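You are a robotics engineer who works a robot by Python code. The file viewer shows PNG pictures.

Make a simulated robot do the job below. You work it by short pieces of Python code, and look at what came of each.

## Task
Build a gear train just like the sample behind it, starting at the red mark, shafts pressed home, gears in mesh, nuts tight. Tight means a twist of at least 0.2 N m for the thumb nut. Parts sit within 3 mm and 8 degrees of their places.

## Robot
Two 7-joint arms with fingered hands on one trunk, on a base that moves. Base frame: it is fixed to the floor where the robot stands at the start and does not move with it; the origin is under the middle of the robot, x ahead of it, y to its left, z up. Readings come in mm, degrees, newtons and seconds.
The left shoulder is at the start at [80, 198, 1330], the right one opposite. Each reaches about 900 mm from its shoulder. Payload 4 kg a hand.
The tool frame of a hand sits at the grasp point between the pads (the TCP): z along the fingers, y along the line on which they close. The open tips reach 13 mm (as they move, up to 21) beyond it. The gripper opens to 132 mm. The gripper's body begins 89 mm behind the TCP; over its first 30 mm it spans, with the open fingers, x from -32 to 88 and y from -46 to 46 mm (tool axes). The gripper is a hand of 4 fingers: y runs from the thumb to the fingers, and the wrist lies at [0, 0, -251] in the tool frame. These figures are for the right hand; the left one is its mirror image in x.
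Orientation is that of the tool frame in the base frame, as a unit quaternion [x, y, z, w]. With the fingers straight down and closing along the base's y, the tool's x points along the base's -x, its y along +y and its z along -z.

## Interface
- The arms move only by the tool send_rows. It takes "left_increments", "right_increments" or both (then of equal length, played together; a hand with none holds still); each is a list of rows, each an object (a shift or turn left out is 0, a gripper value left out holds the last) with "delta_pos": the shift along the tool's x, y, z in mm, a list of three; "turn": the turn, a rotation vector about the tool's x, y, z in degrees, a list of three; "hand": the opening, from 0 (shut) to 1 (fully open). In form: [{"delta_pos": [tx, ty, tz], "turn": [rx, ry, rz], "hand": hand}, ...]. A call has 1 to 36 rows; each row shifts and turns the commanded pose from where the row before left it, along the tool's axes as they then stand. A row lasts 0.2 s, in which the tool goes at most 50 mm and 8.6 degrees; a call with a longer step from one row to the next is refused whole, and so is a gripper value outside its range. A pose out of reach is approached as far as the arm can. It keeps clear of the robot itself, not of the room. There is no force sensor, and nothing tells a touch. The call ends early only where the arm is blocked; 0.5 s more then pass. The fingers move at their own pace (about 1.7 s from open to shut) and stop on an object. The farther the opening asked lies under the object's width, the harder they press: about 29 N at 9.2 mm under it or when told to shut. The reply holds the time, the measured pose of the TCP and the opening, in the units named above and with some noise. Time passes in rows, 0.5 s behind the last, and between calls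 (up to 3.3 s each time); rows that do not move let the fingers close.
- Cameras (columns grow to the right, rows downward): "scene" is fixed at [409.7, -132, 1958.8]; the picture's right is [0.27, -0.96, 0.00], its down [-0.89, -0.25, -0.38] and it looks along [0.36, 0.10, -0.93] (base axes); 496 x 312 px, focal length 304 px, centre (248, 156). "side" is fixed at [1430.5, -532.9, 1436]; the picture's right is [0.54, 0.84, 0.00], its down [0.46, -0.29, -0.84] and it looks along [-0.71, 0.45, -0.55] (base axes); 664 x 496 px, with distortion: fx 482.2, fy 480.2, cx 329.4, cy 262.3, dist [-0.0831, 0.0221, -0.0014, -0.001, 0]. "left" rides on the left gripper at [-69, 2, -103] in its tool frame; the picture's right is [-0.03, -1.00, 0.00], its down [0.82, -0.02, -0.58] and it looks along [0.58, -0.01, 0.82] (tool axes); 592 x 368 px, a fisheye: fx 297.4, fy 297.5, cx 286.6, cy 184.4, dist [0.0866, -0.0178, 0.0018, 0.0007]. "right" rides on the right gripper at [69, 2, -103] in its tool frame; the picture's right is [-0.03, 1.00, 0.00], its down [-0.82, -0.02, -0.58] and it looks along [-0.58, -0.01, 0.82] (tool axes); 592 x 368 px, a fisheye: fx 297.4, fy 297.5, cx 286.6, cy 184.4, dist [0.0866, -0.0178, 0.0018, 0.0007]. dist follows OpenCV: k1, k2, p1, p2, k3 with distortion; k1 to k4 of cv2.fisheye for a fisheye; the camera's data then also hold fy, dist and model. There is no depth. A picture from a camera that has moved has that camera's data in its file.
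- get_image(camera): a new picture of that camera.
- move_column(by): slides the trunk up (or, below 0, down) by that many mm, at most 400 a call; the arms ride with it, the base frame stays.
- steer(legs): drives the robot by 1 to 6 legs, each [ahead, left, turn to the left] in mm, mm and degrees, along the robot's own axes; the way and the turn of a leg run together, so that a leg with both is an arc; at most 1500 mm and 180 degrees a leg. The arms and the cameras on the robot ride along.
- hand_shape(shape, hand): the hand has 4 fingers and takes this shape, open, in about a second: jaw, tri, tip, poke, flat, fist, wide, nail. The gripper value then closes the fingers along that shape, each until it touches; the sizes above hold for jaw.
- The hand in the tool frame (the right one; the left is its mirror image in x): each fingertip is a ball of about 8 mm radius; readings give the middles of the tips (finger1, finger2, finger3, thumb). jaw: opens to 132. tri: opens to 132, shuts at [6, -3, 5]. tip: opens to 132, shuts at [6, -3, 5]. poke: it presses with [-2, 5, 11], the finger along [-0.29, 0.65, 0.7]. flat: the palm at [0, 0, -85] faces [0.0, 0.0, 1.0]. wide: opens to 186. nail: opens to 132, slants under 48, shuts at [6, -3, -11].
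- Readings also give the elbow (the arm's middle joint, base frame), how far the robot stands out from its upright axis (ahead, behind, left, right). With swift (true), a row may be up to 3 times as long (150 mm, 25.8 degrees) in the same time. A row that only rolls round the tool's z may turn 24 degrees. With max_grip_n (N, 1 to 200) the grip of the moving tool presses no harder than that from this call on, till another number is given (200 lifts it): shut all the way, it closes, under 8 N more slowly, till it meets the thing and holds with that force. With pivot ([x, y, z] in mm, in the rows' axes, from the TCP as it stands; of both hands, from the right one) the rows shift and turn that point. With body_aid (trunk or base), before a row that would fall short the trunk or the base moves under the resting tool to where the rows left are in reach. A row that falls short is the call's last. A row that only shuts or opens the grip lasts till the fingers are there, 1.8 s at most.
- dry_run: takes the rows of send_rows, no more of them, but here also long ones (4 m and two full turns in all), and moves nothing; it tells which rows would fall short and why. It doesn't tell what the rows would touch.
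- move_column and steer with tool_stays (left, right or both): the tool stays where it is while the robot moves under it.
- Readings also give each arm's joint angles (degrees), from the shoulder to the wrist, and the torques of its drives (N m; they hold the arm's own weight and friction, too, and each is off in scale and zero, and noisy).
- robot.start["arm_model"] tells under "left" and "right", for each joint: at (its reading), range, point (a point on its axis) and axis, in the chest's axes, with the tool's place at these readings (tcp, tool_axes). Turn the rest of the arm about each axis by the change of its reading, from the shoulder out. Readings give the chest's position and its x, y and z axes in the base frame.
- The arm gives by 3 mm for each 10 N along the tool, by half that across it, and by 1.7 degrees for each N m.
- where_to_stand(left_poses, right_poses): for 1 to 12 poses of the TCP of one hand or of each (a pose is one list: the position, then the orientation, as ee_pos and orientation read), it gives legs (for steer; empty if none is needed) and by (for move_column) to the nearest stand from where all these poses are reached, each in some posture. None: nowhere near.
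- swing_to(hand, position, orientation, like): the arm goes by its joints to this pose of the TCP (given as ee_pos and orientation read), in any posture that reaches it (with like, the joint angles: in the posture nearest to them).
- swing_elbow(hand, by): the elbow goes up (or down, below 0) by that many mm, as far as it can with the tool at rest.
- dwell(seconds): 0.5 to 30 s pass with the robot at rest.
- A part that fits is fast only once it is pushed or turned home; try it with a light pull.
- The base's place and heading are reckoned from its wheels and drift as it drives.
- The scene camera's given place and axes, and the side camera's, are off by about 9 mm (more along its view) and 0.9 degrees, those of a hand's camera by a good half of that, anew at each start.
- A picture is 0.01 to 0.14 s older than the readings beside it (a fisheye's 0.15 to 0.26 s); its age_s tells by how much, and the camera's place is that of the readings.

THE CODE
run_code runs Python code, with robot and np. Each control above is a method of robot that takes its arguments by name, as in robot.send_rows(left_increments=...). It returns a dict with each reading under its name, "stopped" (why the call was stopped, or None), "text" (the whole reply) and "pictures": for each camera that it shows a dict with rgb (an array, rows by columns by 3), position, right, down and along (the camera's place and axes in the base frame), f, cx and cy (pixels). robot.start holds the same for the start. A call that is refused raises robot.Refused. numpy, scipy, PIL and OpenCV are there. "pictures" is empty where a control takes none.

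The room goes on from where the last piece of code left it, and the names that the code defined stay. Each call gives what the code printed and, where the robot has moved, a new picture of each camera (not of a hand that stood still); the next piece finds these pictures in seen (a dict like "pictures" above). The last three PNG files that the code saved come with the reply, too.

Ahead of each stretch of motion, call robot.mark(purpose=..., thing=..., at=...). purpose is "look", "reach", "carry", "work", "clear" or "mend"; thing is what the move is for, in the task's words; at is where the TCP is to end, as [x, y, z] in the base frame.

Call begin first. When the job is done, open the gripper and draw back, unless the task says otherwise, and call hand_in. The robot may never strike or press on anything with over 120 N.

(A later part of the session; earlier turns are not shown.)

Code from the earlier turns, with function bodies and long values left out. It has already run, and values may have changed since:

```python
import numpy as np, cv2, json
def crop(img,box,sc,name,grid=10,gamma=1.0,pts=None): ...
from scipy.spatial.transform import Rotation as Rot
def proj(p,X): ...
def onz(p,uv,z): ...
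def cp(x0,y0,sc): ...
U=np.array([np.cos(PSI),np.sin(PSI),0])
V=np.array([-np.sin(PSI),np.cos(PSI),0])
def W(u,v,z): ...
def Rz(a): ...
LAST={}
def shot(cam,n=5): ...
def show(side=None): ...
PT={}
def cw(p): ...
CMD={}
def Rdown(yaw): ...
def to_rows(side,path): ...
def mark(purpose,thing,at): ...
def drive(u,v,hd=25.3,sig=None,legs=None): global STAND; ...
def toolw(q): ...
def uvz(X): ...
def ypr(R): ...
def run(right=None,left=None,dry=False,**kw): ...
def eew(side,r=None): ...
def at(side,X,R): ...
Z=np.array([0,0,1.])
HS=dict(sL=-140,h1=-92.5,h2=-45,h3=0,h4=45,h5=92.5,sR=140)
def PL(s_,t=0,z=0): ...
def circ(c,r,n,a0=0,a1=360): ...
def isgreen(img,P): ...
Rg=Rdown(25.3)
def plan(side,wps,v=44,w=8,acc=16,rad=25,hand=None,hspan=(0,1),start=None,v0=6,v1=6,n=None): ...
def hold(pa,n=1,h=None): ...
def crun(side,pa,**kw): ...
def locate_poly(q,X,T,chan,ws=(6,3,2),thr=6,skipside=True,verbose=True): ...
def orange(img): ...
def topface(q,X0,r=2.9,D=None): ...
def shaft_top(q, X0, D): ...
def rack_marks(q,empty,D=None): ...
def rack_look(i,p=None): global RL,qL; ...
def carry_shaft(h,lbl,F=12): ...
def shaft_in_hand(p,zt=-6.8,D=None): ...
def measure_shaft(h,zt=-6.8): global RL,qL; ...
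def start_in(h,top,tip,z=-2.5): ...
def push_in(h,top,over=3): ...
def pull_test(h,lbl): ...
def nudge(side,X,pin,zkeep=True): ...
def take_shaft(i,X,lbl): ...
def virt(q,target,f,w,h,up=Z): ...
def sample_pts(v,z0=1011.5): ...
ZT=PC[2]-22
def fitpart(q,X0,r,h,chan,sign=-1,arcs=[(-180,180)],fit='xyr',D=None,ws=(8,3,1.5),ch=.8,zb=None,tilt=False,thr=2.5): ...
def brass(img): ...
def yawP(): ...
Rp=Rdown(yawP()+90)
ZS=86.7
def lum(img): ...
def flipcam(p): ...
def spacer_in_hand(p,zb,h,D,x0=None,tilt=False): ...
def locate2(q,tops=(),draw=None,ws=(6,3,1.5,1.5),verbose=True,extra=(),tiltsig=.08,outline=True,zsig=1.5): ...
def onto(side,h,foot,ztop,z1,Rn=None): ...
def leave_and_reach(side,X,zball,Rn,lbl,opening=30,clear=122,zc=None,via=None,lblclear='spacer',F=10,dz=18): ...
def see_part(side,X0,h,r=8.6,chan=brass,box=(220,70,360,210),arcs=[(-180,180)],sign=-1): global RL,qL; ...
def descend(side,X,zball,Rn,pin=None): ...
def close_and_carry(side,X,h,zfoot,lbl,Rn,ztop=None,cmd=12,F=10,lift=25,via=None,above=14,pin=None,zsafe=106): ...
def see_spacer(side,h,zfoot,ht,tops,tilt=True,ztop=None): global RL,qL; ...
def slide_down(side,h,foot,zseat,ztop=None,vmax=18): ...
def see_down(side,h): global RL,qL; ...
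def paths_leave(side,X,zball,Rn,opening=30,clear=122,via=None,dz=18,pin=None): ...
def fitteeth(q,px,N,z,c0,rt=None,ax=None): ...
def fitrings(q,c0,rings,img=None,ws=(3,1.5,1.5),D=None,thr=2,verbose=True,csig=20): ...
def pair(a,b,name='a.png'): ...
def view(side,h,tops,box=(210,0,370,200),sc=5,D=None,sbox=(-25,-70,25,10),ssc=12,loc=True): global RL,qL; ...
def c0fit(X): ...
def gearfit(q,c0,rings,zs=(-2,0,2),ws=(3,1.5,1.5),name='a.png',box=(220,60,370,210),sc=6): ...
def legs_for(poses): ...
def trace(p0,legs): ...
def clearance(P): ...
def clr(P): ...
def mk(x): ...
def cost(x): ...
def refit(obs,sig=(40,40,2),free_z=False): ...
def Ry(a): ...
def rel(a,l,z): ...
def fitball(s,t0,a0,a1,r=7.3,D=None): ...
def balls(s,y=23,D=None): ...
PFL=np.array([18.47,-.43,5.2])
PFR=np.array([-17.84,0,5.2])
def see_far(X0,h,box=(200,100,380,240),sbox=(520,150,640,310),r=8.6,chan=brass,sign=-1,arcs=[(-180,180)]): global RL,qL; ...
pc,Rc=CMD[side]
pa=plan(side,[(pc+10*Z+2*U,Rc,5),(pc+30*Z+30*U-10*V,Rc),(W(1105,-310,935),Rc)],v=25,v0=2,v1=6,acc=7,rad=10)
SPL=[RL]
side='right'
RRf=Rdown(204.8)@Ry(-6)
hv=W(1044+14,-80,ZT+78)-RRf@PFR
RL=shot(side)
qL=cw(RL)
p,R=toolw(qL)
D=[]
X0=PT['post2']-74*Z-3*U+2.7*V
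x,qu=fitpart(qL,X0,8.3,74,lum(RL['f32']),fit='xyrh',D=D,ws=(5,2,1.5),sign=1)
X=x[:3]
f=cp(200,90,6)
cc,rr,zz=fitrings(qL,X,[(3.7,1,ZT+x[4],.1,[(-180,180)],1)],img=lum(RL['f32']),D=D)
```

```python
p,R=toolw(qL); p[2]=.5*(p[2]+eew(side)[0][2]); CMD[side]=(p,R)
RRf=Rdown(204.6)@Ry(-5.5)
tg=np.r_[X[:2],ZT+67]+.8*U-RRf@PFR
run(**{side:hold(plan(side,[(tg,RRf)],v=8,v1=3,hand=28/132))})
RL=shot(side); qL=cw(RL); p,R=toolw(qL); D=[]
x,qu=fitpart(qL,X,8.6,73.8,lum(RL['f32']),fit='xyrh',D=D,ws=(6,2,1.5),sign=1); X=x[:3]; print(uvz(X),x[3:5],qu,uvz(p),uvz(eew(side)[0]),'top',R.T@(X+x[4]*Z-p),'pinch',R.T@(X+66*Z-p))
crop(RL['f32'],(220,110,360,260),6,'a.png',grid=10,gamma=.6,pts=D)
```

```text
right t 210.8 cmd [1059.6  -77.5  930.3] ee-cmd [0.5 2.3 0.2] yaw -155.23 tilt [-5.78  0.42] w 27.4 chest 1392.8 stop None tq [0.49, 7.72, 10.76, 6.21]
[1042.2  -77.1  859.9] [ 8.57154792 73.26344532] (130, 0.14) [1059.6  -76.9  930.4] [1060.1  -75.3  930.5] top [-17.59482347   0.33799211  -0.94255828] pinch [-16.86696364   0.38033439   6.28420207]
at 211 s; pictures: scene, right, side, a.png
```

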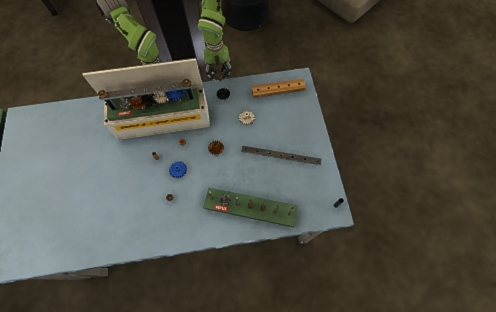

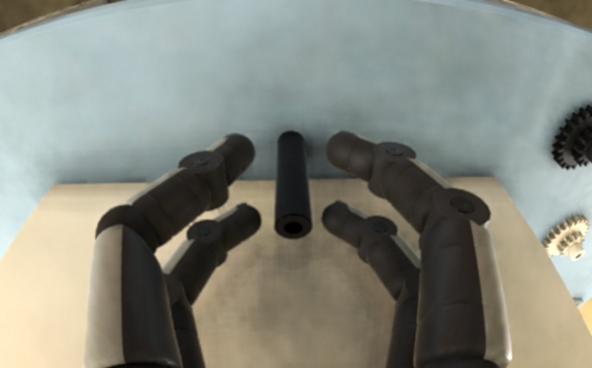

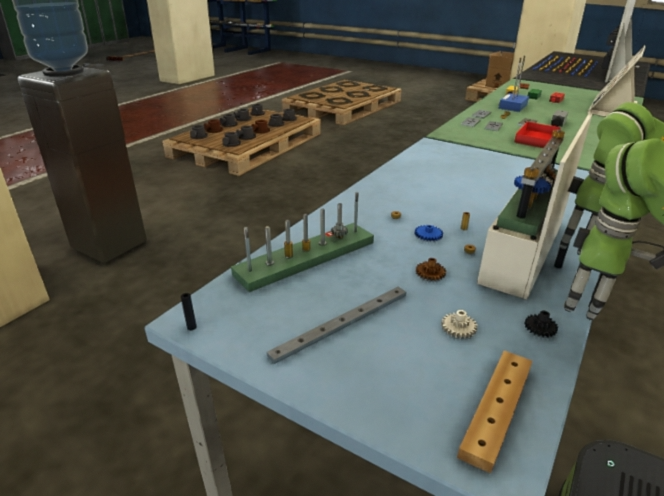

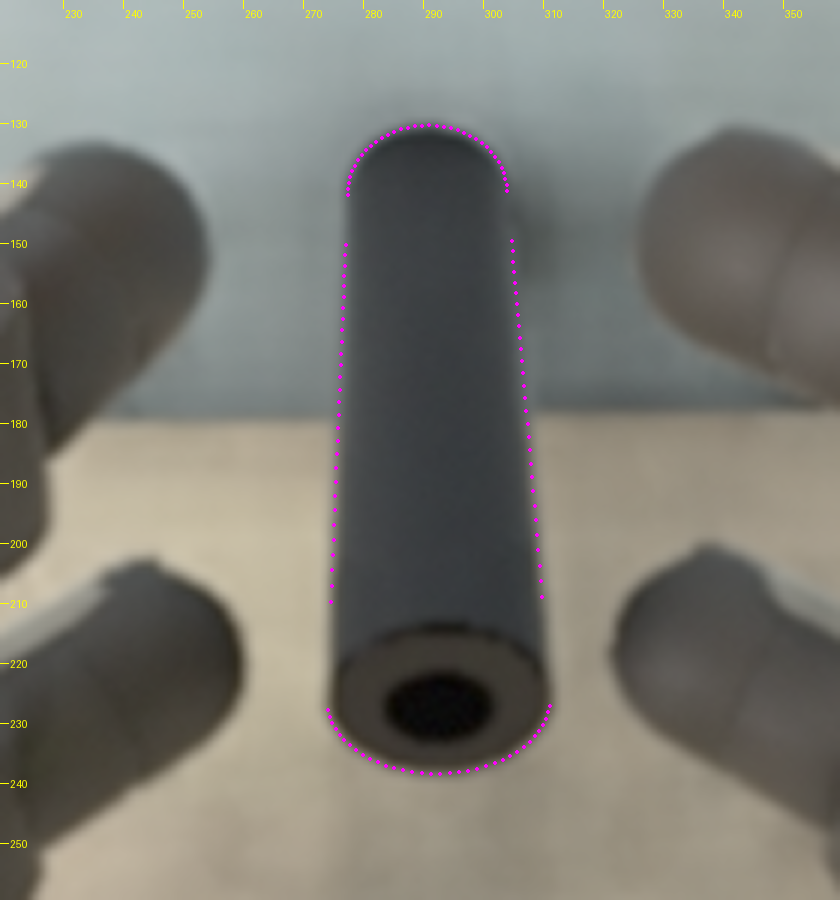

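```python
pc,Rc=CMD[side]; p2=pc+Rc@np.array([1.4,.3,0])
mark('carry','post',PL(HS['sL'],0,70))
run(**{side:[(p2,Rc,None),(p2,Rc,None),(p2,Rc,11/132),(p2,Rc,None)]},max_grip_n=10); print(LAST['right_fingertips'])
pa=plan(side,[(p2+10*Z+2*U,Rc,5),(p2+40*Z+35*U,Rc)],v=20,v0=2,v1=12,acc=7,rad=8)
crun(side,pa); print(LAST['right_fingertips'])
RL=shot(side); qL=cw(RL); p,R=toolw(qL)
def post_in_hand(s,foot0,h=73.6,r=8.55,D=None,up=None):
    q=cw(s); p,R=toolw(q); X0=p+R@foot0
    x,qu=fitpart(q,X0,r,h,lum(s['f32']),fit='xyab',D=D,ws=(6,2,1.5),sign=1,zb=up); ax=(Z if up is None else up)+np.r_[x[5:7],0]; ax/=np.linalg.norm(ax)
    print('post foot in tool',(R.T@(x[:3]-p)).round(2),'top',(R.T@(x[:3]+h*ax-p)).round(2),'lean world',np.degrees(x[5:7]).round(2),qu)
    return R.T@(x[:3]-p),R.T@(x[:3]+h*ax-p)
D=[]; ft0=np.array([-17.8,0,5.2])+R.T@(-66*Z); foot,top=post_in_hand(RL,ft0,D=D)
Lq=shot('left'); SPL.append(Lq)
pair(crop(RL['f32'],(220,110,360,260),6,None,grid=10,gamma=.6,pts=D),crop(Lq['f32'],(220,100,360,240),7,None,grid=10,gamma=.6))
```

```text
right t 212.6 cmd [1060.9  -77.8  930.2] ee-cmd [ 0.7  2.5 -0.9] yaw -155.37 tilt [-5.8   0.31] w 10.5 chest 1392.8 stop None tq [0.49, 7.05, 10.52, 6.1]
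[[17.7, 12.8, 5.9], [-17.5, 15.7, 5.5], [-18.5, -14.8, 6.0], [18.0, -12.8, 5.2]]
right t 214.5 cmd [1095.9  -77.8  970.2] ee-cmd [ 1.1  2.1 -0.6] yaw -155.36 tilt [-5.89  0.45] w 10.9 chest 1392.8 stop None tq [0.88, 6.9, 11.27, 6.06]
[[17.7, 12.8, 5.9], [-17.5, 15.7, 5.5], [-18.0, -15.0, 4.8], [18.0, -12.8, 5.2]]
post foot in tool [-10.85  -1.29  70.84] top [-16.93   0.13  -2.49] lean world [ 1.55 -0.79] (123, 0.1)
at 215 s; pictures: scene, right, side, a.png
```

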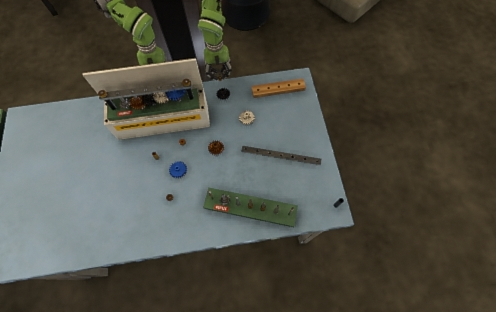

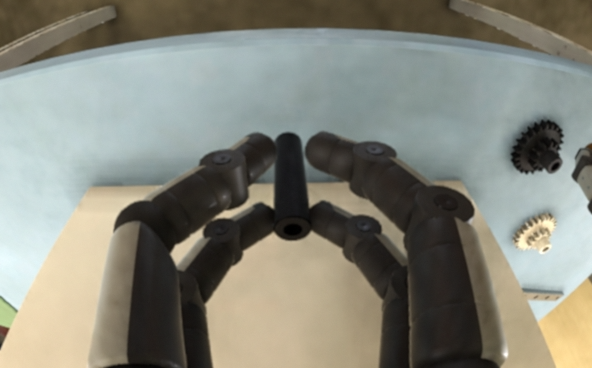

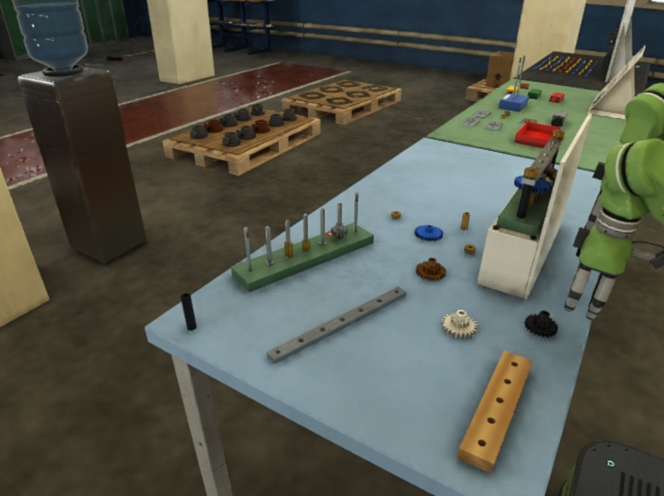

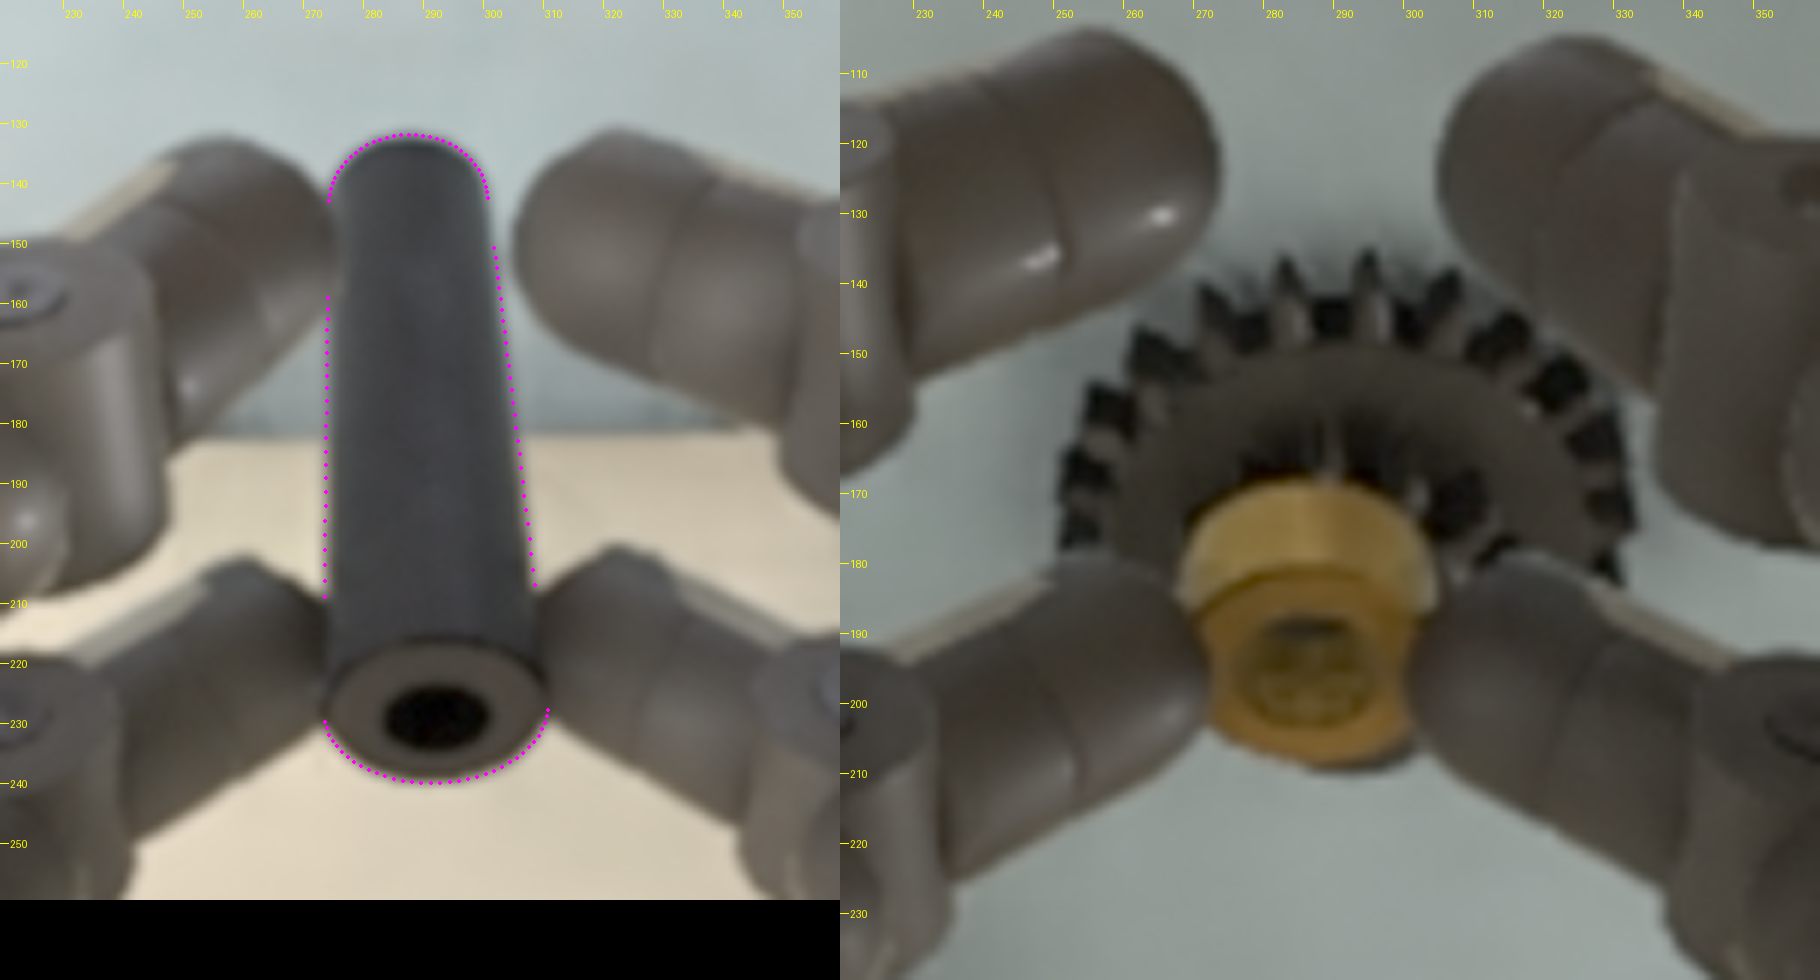

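```python
BT=(1479.1,-127.3,180.61)
def fut(st,X,R=None):
    d=np.array([X@U-st[0],X@V-st[1],0]); Pn=W(BT[0],BT[1],X[2])+Rz(BT[2]+25.3)@Rz(-st[2])@d
    return Pn if R is None else (Pn,Rz(BT[2]-st[2])@R)
def relp(a,l,z): return W(BT[0],BT[1],z)+Rz(BT[2]+25.3)@np.array([a,l,0])
def dry2(**kw):
    n=max(len(v) for v in kw.values()); args={}
    for k,v in kw.items():
        pa=[(x[0],x[1],None) for x in v]; pa+=[pa[-1]]*(n-len(pa)); args[k+'_increments']=to_rows(k,pa)
    return robot.dry_run(**args)['text'].split('\n')[0][:330]
print(LAST['left_joint angles'],LAST['right_joint angles'])
RLt=Rdown(24.6)@Ry(2.5); RRt=Rdown(204.6)@Ry(-5.0)
TL=(relp(370,200,1005),RLt); TR=(relp(340,-230,1010),RRt)
for st in[(388,-300,0),(360,-300,0)]:
  for yl in(-86.3,93.7):
    Rl=Rdown(yl)@Ry(2.5); h2=[fut(st,PL(HS['h2'],0,z)-Rl@PFL,Rl) for z in(112,95,30,115)]
    Rm=Rz(BT[2])@Rdown(205+(34 if yl<0 else -56))
    print(st,yl,dry2(left=[TL,(h2[0][0]+relp(100,50,0)-relp(0,0,0),Rm)]+h2+[(relp(397,374,1012),h2[0][1])],right=[TR]))
  Rr=Rp@Ry(-5); sL=[fut(st,PL(HS['sL'],0,z)-Rr@PFR,Rr) for z in(182,168,68,125)]
  print('   post',dry2(right=[TR,TR]+sL,left=[TL,(relp(397,374,1012),RLt)]))
  for yw,tl in[(93.7,0),(93.7,-4),(130,0),(150,0)]:
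    Rr=Rdown(yw)@Ry(tl); q_=[fut(st,at('right',np.r_[PT['sp40'][:2],ZT+z],Rr),Rr) for z in(80,38)]
    print('   sp40',yw,tl,dry2(right=[TR,TR,sL[3]]+q_,left=[TL,(relp(250,500,1012),RLt)]))
```

```text
[-3.2, -26.6, 38.5, 103.9, 118.7, 149.2, 31.2] [-27.9, -28.6, 54.9, 91.4, 116.7, 147.7, 57.3]
(388, -300, 0) -86.3 left hand would fall short: row 7 (row 7: the arm would meet the robot's body; short by 167.0 mm and 0.0 degrees; another posture of the arm reaches the last pose; with body_aid the robot looks for a place from which the rows are in reach)
(388, -300, 0) 93.7 left hand would fall short: row 7 (row 7: the arm would meet the robot's body; short by 192.0 mm and 0.0 degrees; another posture of the arm reaches the last pose; with body_aid the robot looks for a place from which the rows are in reach)
   post left hand would fall short: row 2, 3, 4, 5, 6 (row 2: the arm would meet the robot's body; short by 148.0 mm and 0.0 degrees; another posture of the arm reaches the last pose; with body_aid the robot looks for a place from which the rows are in reach)
   sp40 93.7 0 left hand would fall short: row 2, 3, 4 (row 2: the arm would meet the robot's body; short by 295.0 mm and 0.0 degrees; another posture of the arm reaches the last pose; with body_aid the robot looks for a place from which the rows are in reach)
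   sp40 93.7 -4 left hand would fall short: row 2, 3, 4 (row 2: the arm would meet the robot's body; short by 295.0 mm and 0.0 degrees; another posture of the arm reaches the last pose; with body_aid the robot looks for a place from which the rows are in reach)
   sp40 130 0 left hand would fall short: row 2, 3, 4 (row 2: the arm would meet the robot's body; short by 295.0 mm and 0.0 degrees; another posture of the arm reaches the last pose; with body_aid the robot looks for a place from which the rows are in reach)
   sp40 150 0 left hand would fall short: row 2, 3, 4 (row 2: the arm would meet the robot's body; short by 295.0 mm and 0.0 degrees; another posture of the arm reaches the last pose; with body_aid the robot looks for a place from which the rows are in reach)
(360, -300, 0) -86.3 left hand would fall short: row 7 (row 7: the arm would meet the robot's body; short by 162.0 mm and 0.0 degrees; another posture of the arm reaches the last pose; with body_aid the robot looks for a place from which the rows are in reach)
(360, -300, 0) 93.7 left hand would fall short: row 7 (row 7: the arm would meet the robot's body; short by 184.0 mm and 0.0 degrees; another posture of the arm reaches the last pose; with body_aid the robot looks for a place from which the rows are in reach)
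   post left hand would fall short: row 2, 3, 4, 5, 6 (row 2: the arm would meet the robot's body; short by 148.0 mm and 0.0 degrees; another posture of the arm reaches the last pose; with body_aid the robot looks for a place from which the rows are in reach)
   sp40 93.7 0 left hand would fall short: row 2, 3, 4 (row 2: the arm would meet the robot's body; short by 295.0 mm and 0.0 degrees; another posture of the arm reaches the last pose; with body_aid the robot looks for a place from which the rows are in reach)
   sp40 93.7 -4 left hand would fall short: row 2, 3, 4 (row 2: the arm would meet the robot's body; short by 295.0 mm and 0.0 degrees; another posture of the arm reaches the last pose; with body_aid the robot looks for a place from which the rows are in reach)
   sp40 130 0 left hand would fall short: row 2, 3, 4 (row 2: the arm would meet the robot's body; short by 295.0 mm and 0.0 degrees; another posture of the arm reaches the last pose; with body_aid the robot looks for a place from which the rows are in reach)
   sp40 150 0 left hand would fall short: row 2, 3, 4 (row 2: the arm would meet the robot's body; short by 295.0 mm and 0.0 degrees; another posture of the arm reaches the last pose; with body_aid the robot looks for a place from which the rows are in reach)
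at 215 s; pictures: scene, side
```

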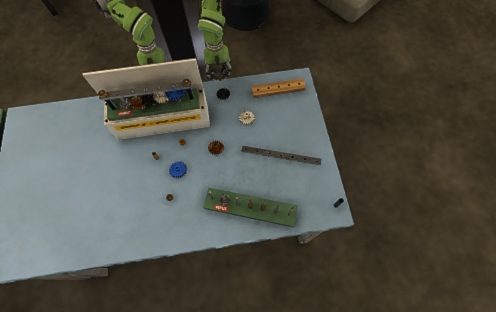

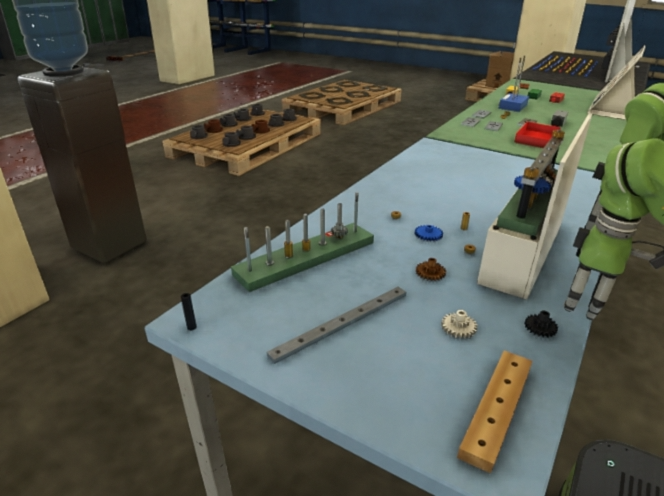

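```python
st=(388,-300,0)
for yl in(-86.3,93.7):
    Rl=Rdown(yl)@Ry(2.5); h2=[fut(st,PL(HS['h2'],0,z)-Rl@PFL,Rl) for z in(112,30,115)]; Rm=Rz(BT[2])@Rdown(205+(34 if yl<0 else -56))
    for park in [[(500,250)],[(480,200),(480,380)],[(480,200),(470,430),(380,560)],[(480,200),(470,430),(280,620)]]:
        print(yl,park,dry2(left=[TL,(h2[0][0]+relp(100,50,0)-relp(0,0,0),Rm)]+h2+[(relp(a,l,1005),h2[0][1]) for a,l in park],right=[TR]))
Rr=Rp@Ry(-5); sL=[fut(st,PL(HS['sL'],0,z)-Rr@PFR,Rr) for z in(182,168,68,125)]
PK=[TL,(relp(480,200,1005),RLt),(relp(470,430,1005),RLt),(relp(280,620,1005),RLt)]
print('post',dry2(right=[TR]*4+sL,left=PK))
for yw,tl in[(93.7,0),(93.7,-4),(130,0),(150,0)]:
    Rr=Rdown(yw)@Ry(tl); q_=[fut(st,at('right',np.r_[PT['sp40'][:2],ZT+z],Rr),Rr) for z in(80,38)]
    print('   sp40',yw,tl,dry2(right=[TR]*4+[sL[3]]+q_,left=PK))
```

```text
-86.3 [(500, 250)] right hand would fall short: row 1, 2, 3, 4, 5, 6 (row 1: the arm would meet the robot's body; short by 4.0 mm and 0.0 degrees; no clear posture reaches the last pose from here; it does with the base 0.0 mm ahead and 100.0 to the left; it does with the tool turned by [14.0, 6.0, -1.0] degrees about the base axes; with body_aid t
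-86.3 [(480, 200), (480, 380)] right hand would fall short: row 1, 2, 3, 4, 5, 6, 7 (row 1: the arm would meet the robot's body; short by 4.0 mm and 0.0 degrees; no clear posture reaches the last pose from here; it does with the base 0.0 mm ahead and 100.0 to the left; it does with the tool turned by [14.0, 6.0, -1.0] degrees about the base axes; with body_ai
-86.3 [(480, 200), (470, 430), (380, 560)] right hand would fall short: row 1, 2, 3, 4, 5, 6, 7, 8 (row 1: the arm would meet the robot's body; short by 4.0 mm and 0.0 degrees; no clear posture reaches the last pose from here; it does with the base 0.0 mm ahead and 100.0 to the left; it does with the tool turned by [14.0, 6.0, -1.0] degrees about the base axes; with body
-86.3 [(480, 200), (470, 430), (280, 620)] right hand would fall short: row 1, 2, 3, 4, 5, 6, 7, 8 (row 1: the arm would meet the robot's body; short by 4.0 mm and 0.0 degrees; no clear posture reaches the last pose from here; it does with the base 0.0 mm ahead and 100.0 to the left; it does with the tool turned by [14.0, 6.0, -1.0] degrees about the base axes; with body
93.7 [(500, 250)] right hand would fall short: row 1, 2, 3, 4, 5, 6 (row 1: the arm would meet the robot's body; short by 4.0 mm and 0.0 degrees; no clear posture reaches the last pose from here; it does with the base 0.0 mm ahead and 100.0 to the left; it does with the tool turned by [14.0, 6.0, -1.0] degrees about the base axes; with body_aid t
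93.7 [(480, 200), (480, 380)] right hand would fall short: row 1, 2, 3, 4, 5, 6, 7 (row 1: the arm would meet the robot's body; short by 4.0 mm and 0.0 degrees; no clear posture reaches the last pose from here; it does with the base 0.0 mm ahead and 100.0 to the left; it does with the tool turned by [14.0, 6.0, -1.0] degrees about the base axes; with body_ai
93.7 [(480, 200), (470, 430), (380, 560)] right hand would fall short: row 1, 2, 3, 4, 5, 6, 7, 8 (row 1: the arm would meet the robot's body; short by 4.0 mm and 0.0 degrees; no clear posture reaches the last pose from here; it does with the base 0.0 mm ahead and 100.0 to the left; it does with the tool turned by [14.0, 6.0, -1.0] degrees about the base axes; with body
93.7 [(480, 200), (470, 430), (280, 620)] right hand would fall short: row 1, 2, 3, 4, 5, 6, 7, 8 (row 1: the arm would meet the robot's body; short by 4.0 mm and 0.0 degrees; no clear posture reaches the last pose from here; it does with the base 0.0 mm ahead and 100.0 to the left; it does with the tool turned by [14.0, 6.0, -1.0] degrees about the base axes; with body
post right hand would fall short: row 1, 2, 3, 4 (row 1: the arm would meet the robot's body; short by 4.0 mm and 0.0 degrees; another posture of the arm reaches the last pose; with body_aid the robot looks for a place from which the rows are in reach)
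   sp40 93.7 0 right hand would fall short: row 1, 2, 3, 4 (row 1: the arm would meet the robot's body; short by 4.0 mm and 0.0 degrees; the last pose is in reach with the trunk moved by -200.0 mm; with body_aid the robot looks for a place from which the rows are in reach)
   sp40 93.7 -4 right hand would fall short: row 1, 2, 3, 4 (row 1: the arm would meet the robot's body; short by 4.0 mm and 0.0 degrees; the last pose is in reach with the trunk moved by -200.0 mm; with body_aid the robot looks for a place from which the rows are in reach)
   sp40 130 0 right hand would fall short: row 1, 2, 3, 4 (row 1: the arm would meet the robot's body; short by 4.0 mm and 0.0 degrees; the last pose is in reach with the trunk moved by -200.0 mm; with body_aid the robot looks for a place from which the rows are in reach)
   sp40 150 0 right hand would fall short: row 1, 2, 3, 4 (row 1: the arm would meet the robot's body; short by 4.0 mm and 0.0 degrees; the last pose is in reach with the trunk moved by -150.0 mm; with body_aid the robot looks for a place from which the rows are in reach)
at 215 s; pictures: scene, side
```

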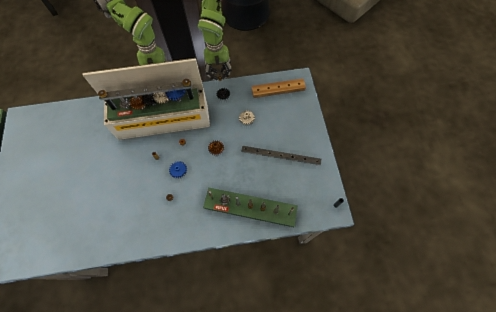

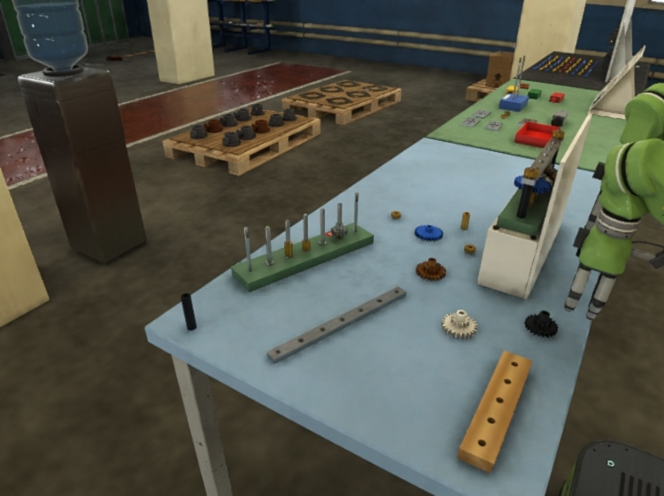

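```python
TR=(relp(370,-150,1072),RRt)
for yl in(-86.3,93.7):
    Rl=Rdown(yl)@Ry(2.5); h2=[fut(st,PL(HS['h2'],0,z)-Rl@PFL,Rl) for z in(112,30,115)]; Rm=Rz(BT[2])@Rdown(205+(34 if yl<0 else -56))
    for park in [[(480,200),(470,430),(380,560)]]:
        print(yl,park,dry2(left=[TL,(h2[0][0]+relp(100,50,0)-relp(0,0,0),Rm)]+h2+[(relp(a,l,1005),h2[0][1]) for a,l in park],right=[TR]))
for PK in([TL,(relp(480,200,1005),RLt),(relp(470,430,1005),RLt),(relp(380,560,1005),RLt)],):
  print('post',dry2(right=[TR]*4+sL,left=PK))
  for yw,tl in[(93.7,0),(93.7,-4),(130,0)]:
    Rr=Rdown(yw)@Ry(tl); q_=[fut(st,at('right',np.r_[PT['sp40'][:2],ZT+z],Rr),Rr) for z in(80,38)]
    print('   sp40',yw,tl,dry2(right=[TR]*4+[sL[3]]+q_,left=PK))
  for nm,zz_,R_ in[('black',31,Rp),('black',31,Rp@Rot.from_euler('x',0,degrees=True).as_matrix()),('black',31,Rg@Ry(-5)),('white',31,Rp),('blue',20,Rp),('nutA',10,Rp),('nutB',10,Rp),('post1',66,Rp)]:
    q_=[fut(st,at('right',np.r_[PT[nm][:2],ZT+z],R_),R_) for z in(zz_+40,zz_)]
    print('   ',nm,dry2(right=[TR]*4+[sL[3]]+q_,left=PK))
  for h in('h5','sR'):
    q_=[fut(st,at('right',PL(HS[h],0,z),Rp),Rp) for z in(180,120,50)]
    print('   ',h,dry2(right=[TR]*4+[sL[3]]+q_,left=PK))
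```

```text
-86.3 [(480, 200), (470, 430), (380, 560)] every row is in reach
93.7 [(480, 200), (470, 430), (380, 560)] every row is in reach
post every row is in reach
   sp40 93.7 0 every row is in reach
   sp40 93.7 -4 every row is in reach
   sp40 130 0 every row is in reach
    black right hand would fall short: row 6, 7 (row 6: the arm is stretched; short by 9.0 mm and 0.0 degrees; the last pose is in reach with the trunk moved by -100.0 mm; with body_aid the robot looks for a place from which the rows are in reach)
    black right hand would fall short: row 6, 7 (row 6: the arm is stretched; short by 9.0 mm and 0.0 degrees; the last pose is in reach with the trunk moved by -100.0 mm; with body_aid the robot looks for a place from which the rows are in reach)
    black right hand would fall short: row 7 (row 7: the arm is stretched; short by 18.0 mm and 0.0 degrees; the last pose is in reach with the trunk moved by -50.0 mm; with body_aid the robot looks for a place from which the rows are in reach)
    white every row is in reach
    blue every row is in reach
    nutA every row is in reach
    nutB every row is in reach
    post1 right hand would fall short: row 6, 7 (row 6: the arm would meet the robot's body; short by 141.0 mm and 2.0 degrees; another posture of the arm reaches the last pose; with body_aid the robot looks for a place from which the rows are in reach)
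    h5 right hand would fall short: row 6, 7 (row 6: joint 2, 6 at its end (1 is at the shoulder); short by 103.0 mm and 3.0 degrees; another posture of the arm reaches the last pose; with body_aid the robot looks for a place from which the rows are in reach)
    sR right hand would fall short: row 6, 7, 8 (row 6: joint 2, 6 at its end (1 is at the shoulder); short by 138.0 mm and 3.0 degrees; another posture of the arm reaches the last pose; with body_aid the robot looks for a place from which the rows are in reach)
at 215 s; pictures: scene, side
```

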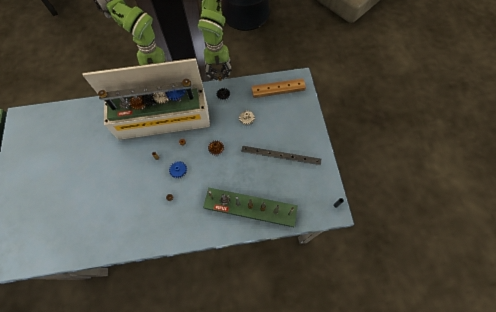

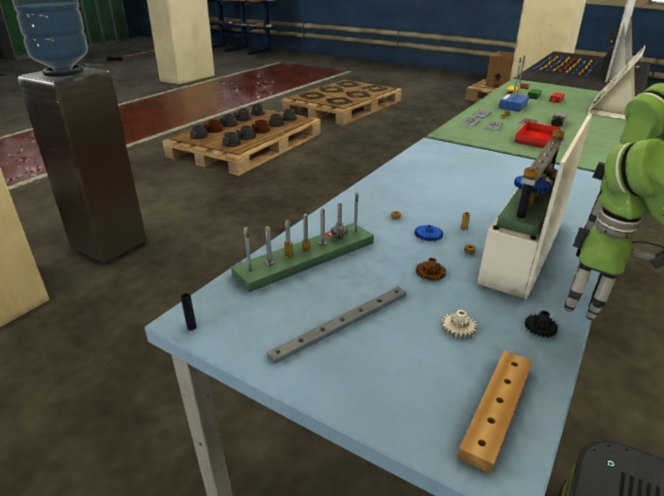

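```python
for st in[(400,-305,0),(410,-290,0),(385,-280,0)]:
    Rr=Rp@Ry(-5); sL=[fut(st,PL(HS['sL'],0,z)-Rr@PFR,Rr) for z in(182,168,68,125)]
    PK=[TL,(relp(480,200,1005),RLt),(relp(480,300,1005),RLt)]
    seq=[TR]*3+sL
    for nm,h in[('brown','h2'),('black','h3'),('white','h4')]:
        q_=[fut(st,at('right',np.r_[PT[nm][:2],ZT+z],Rp),Rp) for z in(55,31,60)]+[fut(st,at('right',PL(HS[h],0,z),Rp),Rp) for z in(136,45,118)]
        print(st,nm,dry2(right=[TR]*3+[sL[3]]+q_,left=PK)[:200])
    Rl=Rdown(-86.3)@Ry(2.5); h2=[fut(st,PL(HS['h2'],0,z)-Rl@PFL,Rl) for z in(112,30,115)]; Rm=Rz(BT[2])@Rdown(239)
    print(dry2(left=[TL,(h2[0][0]+relp(100,50,0)-relp(0,0,0),Rm)]+h2+[(relp(480,200,1005),h2[0][1]),(relp(480,300,1005),h2[0][1])],right=[TR]),dry2(right=seq,left=PK))
```

```text
(400, -305, 0) brown every row is in reach
(400, -305, 0) black right hand would fall short: row 5, 6 (row 5: the arm is stretched; short by 6.0 mm and 0.0 degrees; another posture of the arm reaches the last pose; with body_aid the robot looks for a place from wh
(400, -305, 0) white right hand would fall short: row 8 (row 8: joint 2, 6 at its end (1 is at the shoulder); short by 25.0 mm and 0.0 degrees; another posture of the arm reaches the last pose; with body_aid the robot loo
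every row is in reach every row is in reach
(410, -290, 0) brown every row is in reach
(410, -290, 0) black right hand would fall short: row 8 (row 8: joint 2, 6 at its end (1 is at the shoulder); short by 11.0 mm and 0.0 degrees; another posture of the arm reaches the last pose; with body_aid the robot loo
(410, -290, 0) white right hand would fall short: row 8 (row 8: joint 2, 6 at its end (1 is at the shoulder); short by 25.0 mm and 0.0 degrees; another posture of the arm reaches the last pose; with body_aid the robot loo
every row is in reach every row is in reach
(385, -280, 0) brown every row is in reach
(385, -280, 0) black right hand would fall short: row 5, 6, 7, 8 (row 5: the arm is stretched; short by 10.0 mm and 0.0 degrees; another posture of the arm reaches the last pose; with body_aid the robot looks for a place 
(385, -280, 0) white right hand would fall short: row 8 (row 8: joint 2, 6 at its end (1 is at the shoulder); short by 25.0 mm and 0.0 degrees; another posture of the arm reaches the last pose; with body_aid the robot loo
every row is in reach every row is in reach
at 215 s; pictures: scene, side
```

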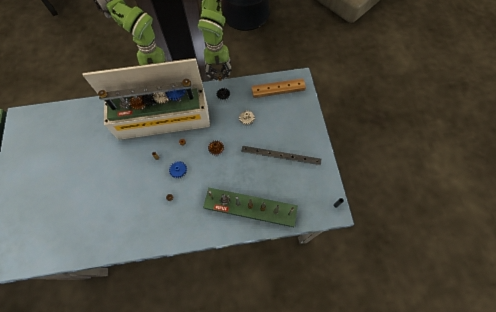

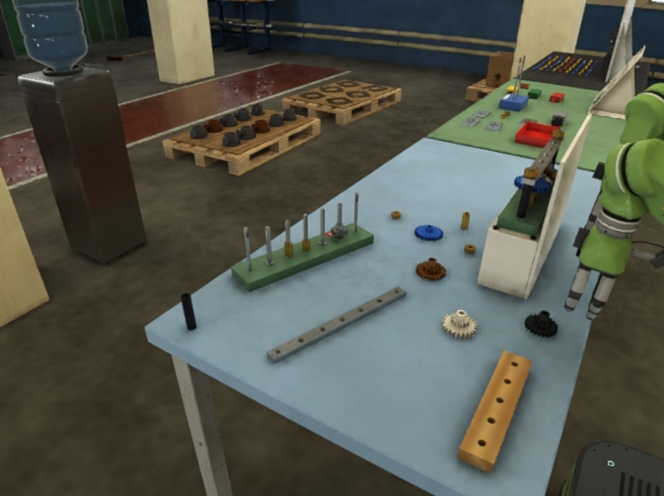

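```python
TR=(relp(370,-150,1072),RRt)
pr=plan('right',[TR],v=25,acc=7,v0=8,v1=4); pl=plan('left',[TL],v=25,acc=7,v0=4,v1=4,n=len(pr)); pr=plan('right',[TR],v=25,acc=7,v0=8,v1=4,n=len(pl))
t=run(right=pr,left=pl,dry=True); print(t); assert t.startswith('every')
mark('carry','short spacer and post',PL(HS['h2'],0,30))
run(right=pr,left=pl)
poses=[(1479.1,-127.3,180.61),(1545,-540,180),(500,-1177,73),(36,-305,0)]
lg=legs_for(poses); print(np.round(lg),clr(trace(poses[0],lg)).min(1))
drive(0,0,legs=lg); show()
Lq=shot('left',5); Rq=shot('right',5)
KP=[PT[n] for n in['post1','bar1','bar2','bar3','bar4','bar5','brown','blue','nutA','nutB','sp40','white']]+[PL(HS[h],0,ZS) for h in('h1','h2','h3','h4','h5')]+[PL(HS[h],0,100) for h in('sL','sR')]
crop(Lq['f32'],(0,0,592,368),3,'a.png',grid=20,gamma=.6,pts=proj(cw(Lq),np.array(KP)))
crop(Rq['f32'],(0,0,592,368),3,'b.png',grid=20,gamma=.8,pts=proj(cw(Rq),np.array(KP)))
```

```text
every row is in reach
right t 216.7 cmd [1107.5   18.8 1072. ] ee-cmd [ 2.   0.3 -0.7] yaw -155.38 tilt [-5.25  0.18] w 10.4 chest 1392.8 stop None tq [0.69, 4.48, 12.05, 5.76]
left t 216.7 cmd [1111.3 -331.2 1005. ] ee-cmd [ 0.1  0.8 -1.9] yaw 24.84 tilt [-2.59  0.02] w 11.4 chest 1392.8 stop None tq [0.79, 4.78, 9.8, 6.4]
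[[-6.400e+01  4.130e+02 -1.000e+00]
 [ 1.270e+02  1.416e+03 -1.070e+02]
 [ 1.560e+02  1.046e+03 -7.300e+01]] [ 74.93257704 105.61620171]
legs [[-63.7, 413.0, -0.6], [127.2, 1415.9, -107.0], [156.0, 1046.3, -73.0]] base [   6. -351.] 28.7 stop None t 295.1
t 295.1 stop None base [   6. -351.] 28.7 chest z 1392.1
left [ 380.7   44.1 1003.8] uv [ 363.  -122.8] z-axis [ 0.038  0.02  -0.999] yaw -152.1 w 11.4 q [1.2, -40.5, 66.9, 94.6, 104.8, 165.0, 12.9] 
   tips [[-17.8, 13.9, 5.2], [17.6, 13.6, 5.1], [17.9, -14.7, 5.4], [-18.3, -13.4, 5.7]]
right [ 550.  -263.8 1071.1] uv [ 384.5 -473.5] z-axis [ 0.08   0.041 -0.996] yaw 27.9 w 10.3 q [-10.7, -54.1, 92.9, 84.4, 104.9, 163.4, 27.1] 
   tips [[17.7, 12.8, 5.9], [-18.6, 14.2, 6.3], [-17.7, -13.4, 4.9], [18.0, -12.8, 5.2]]
at 295 s; pictures: scene, right, left, side, a.png, b.png
```

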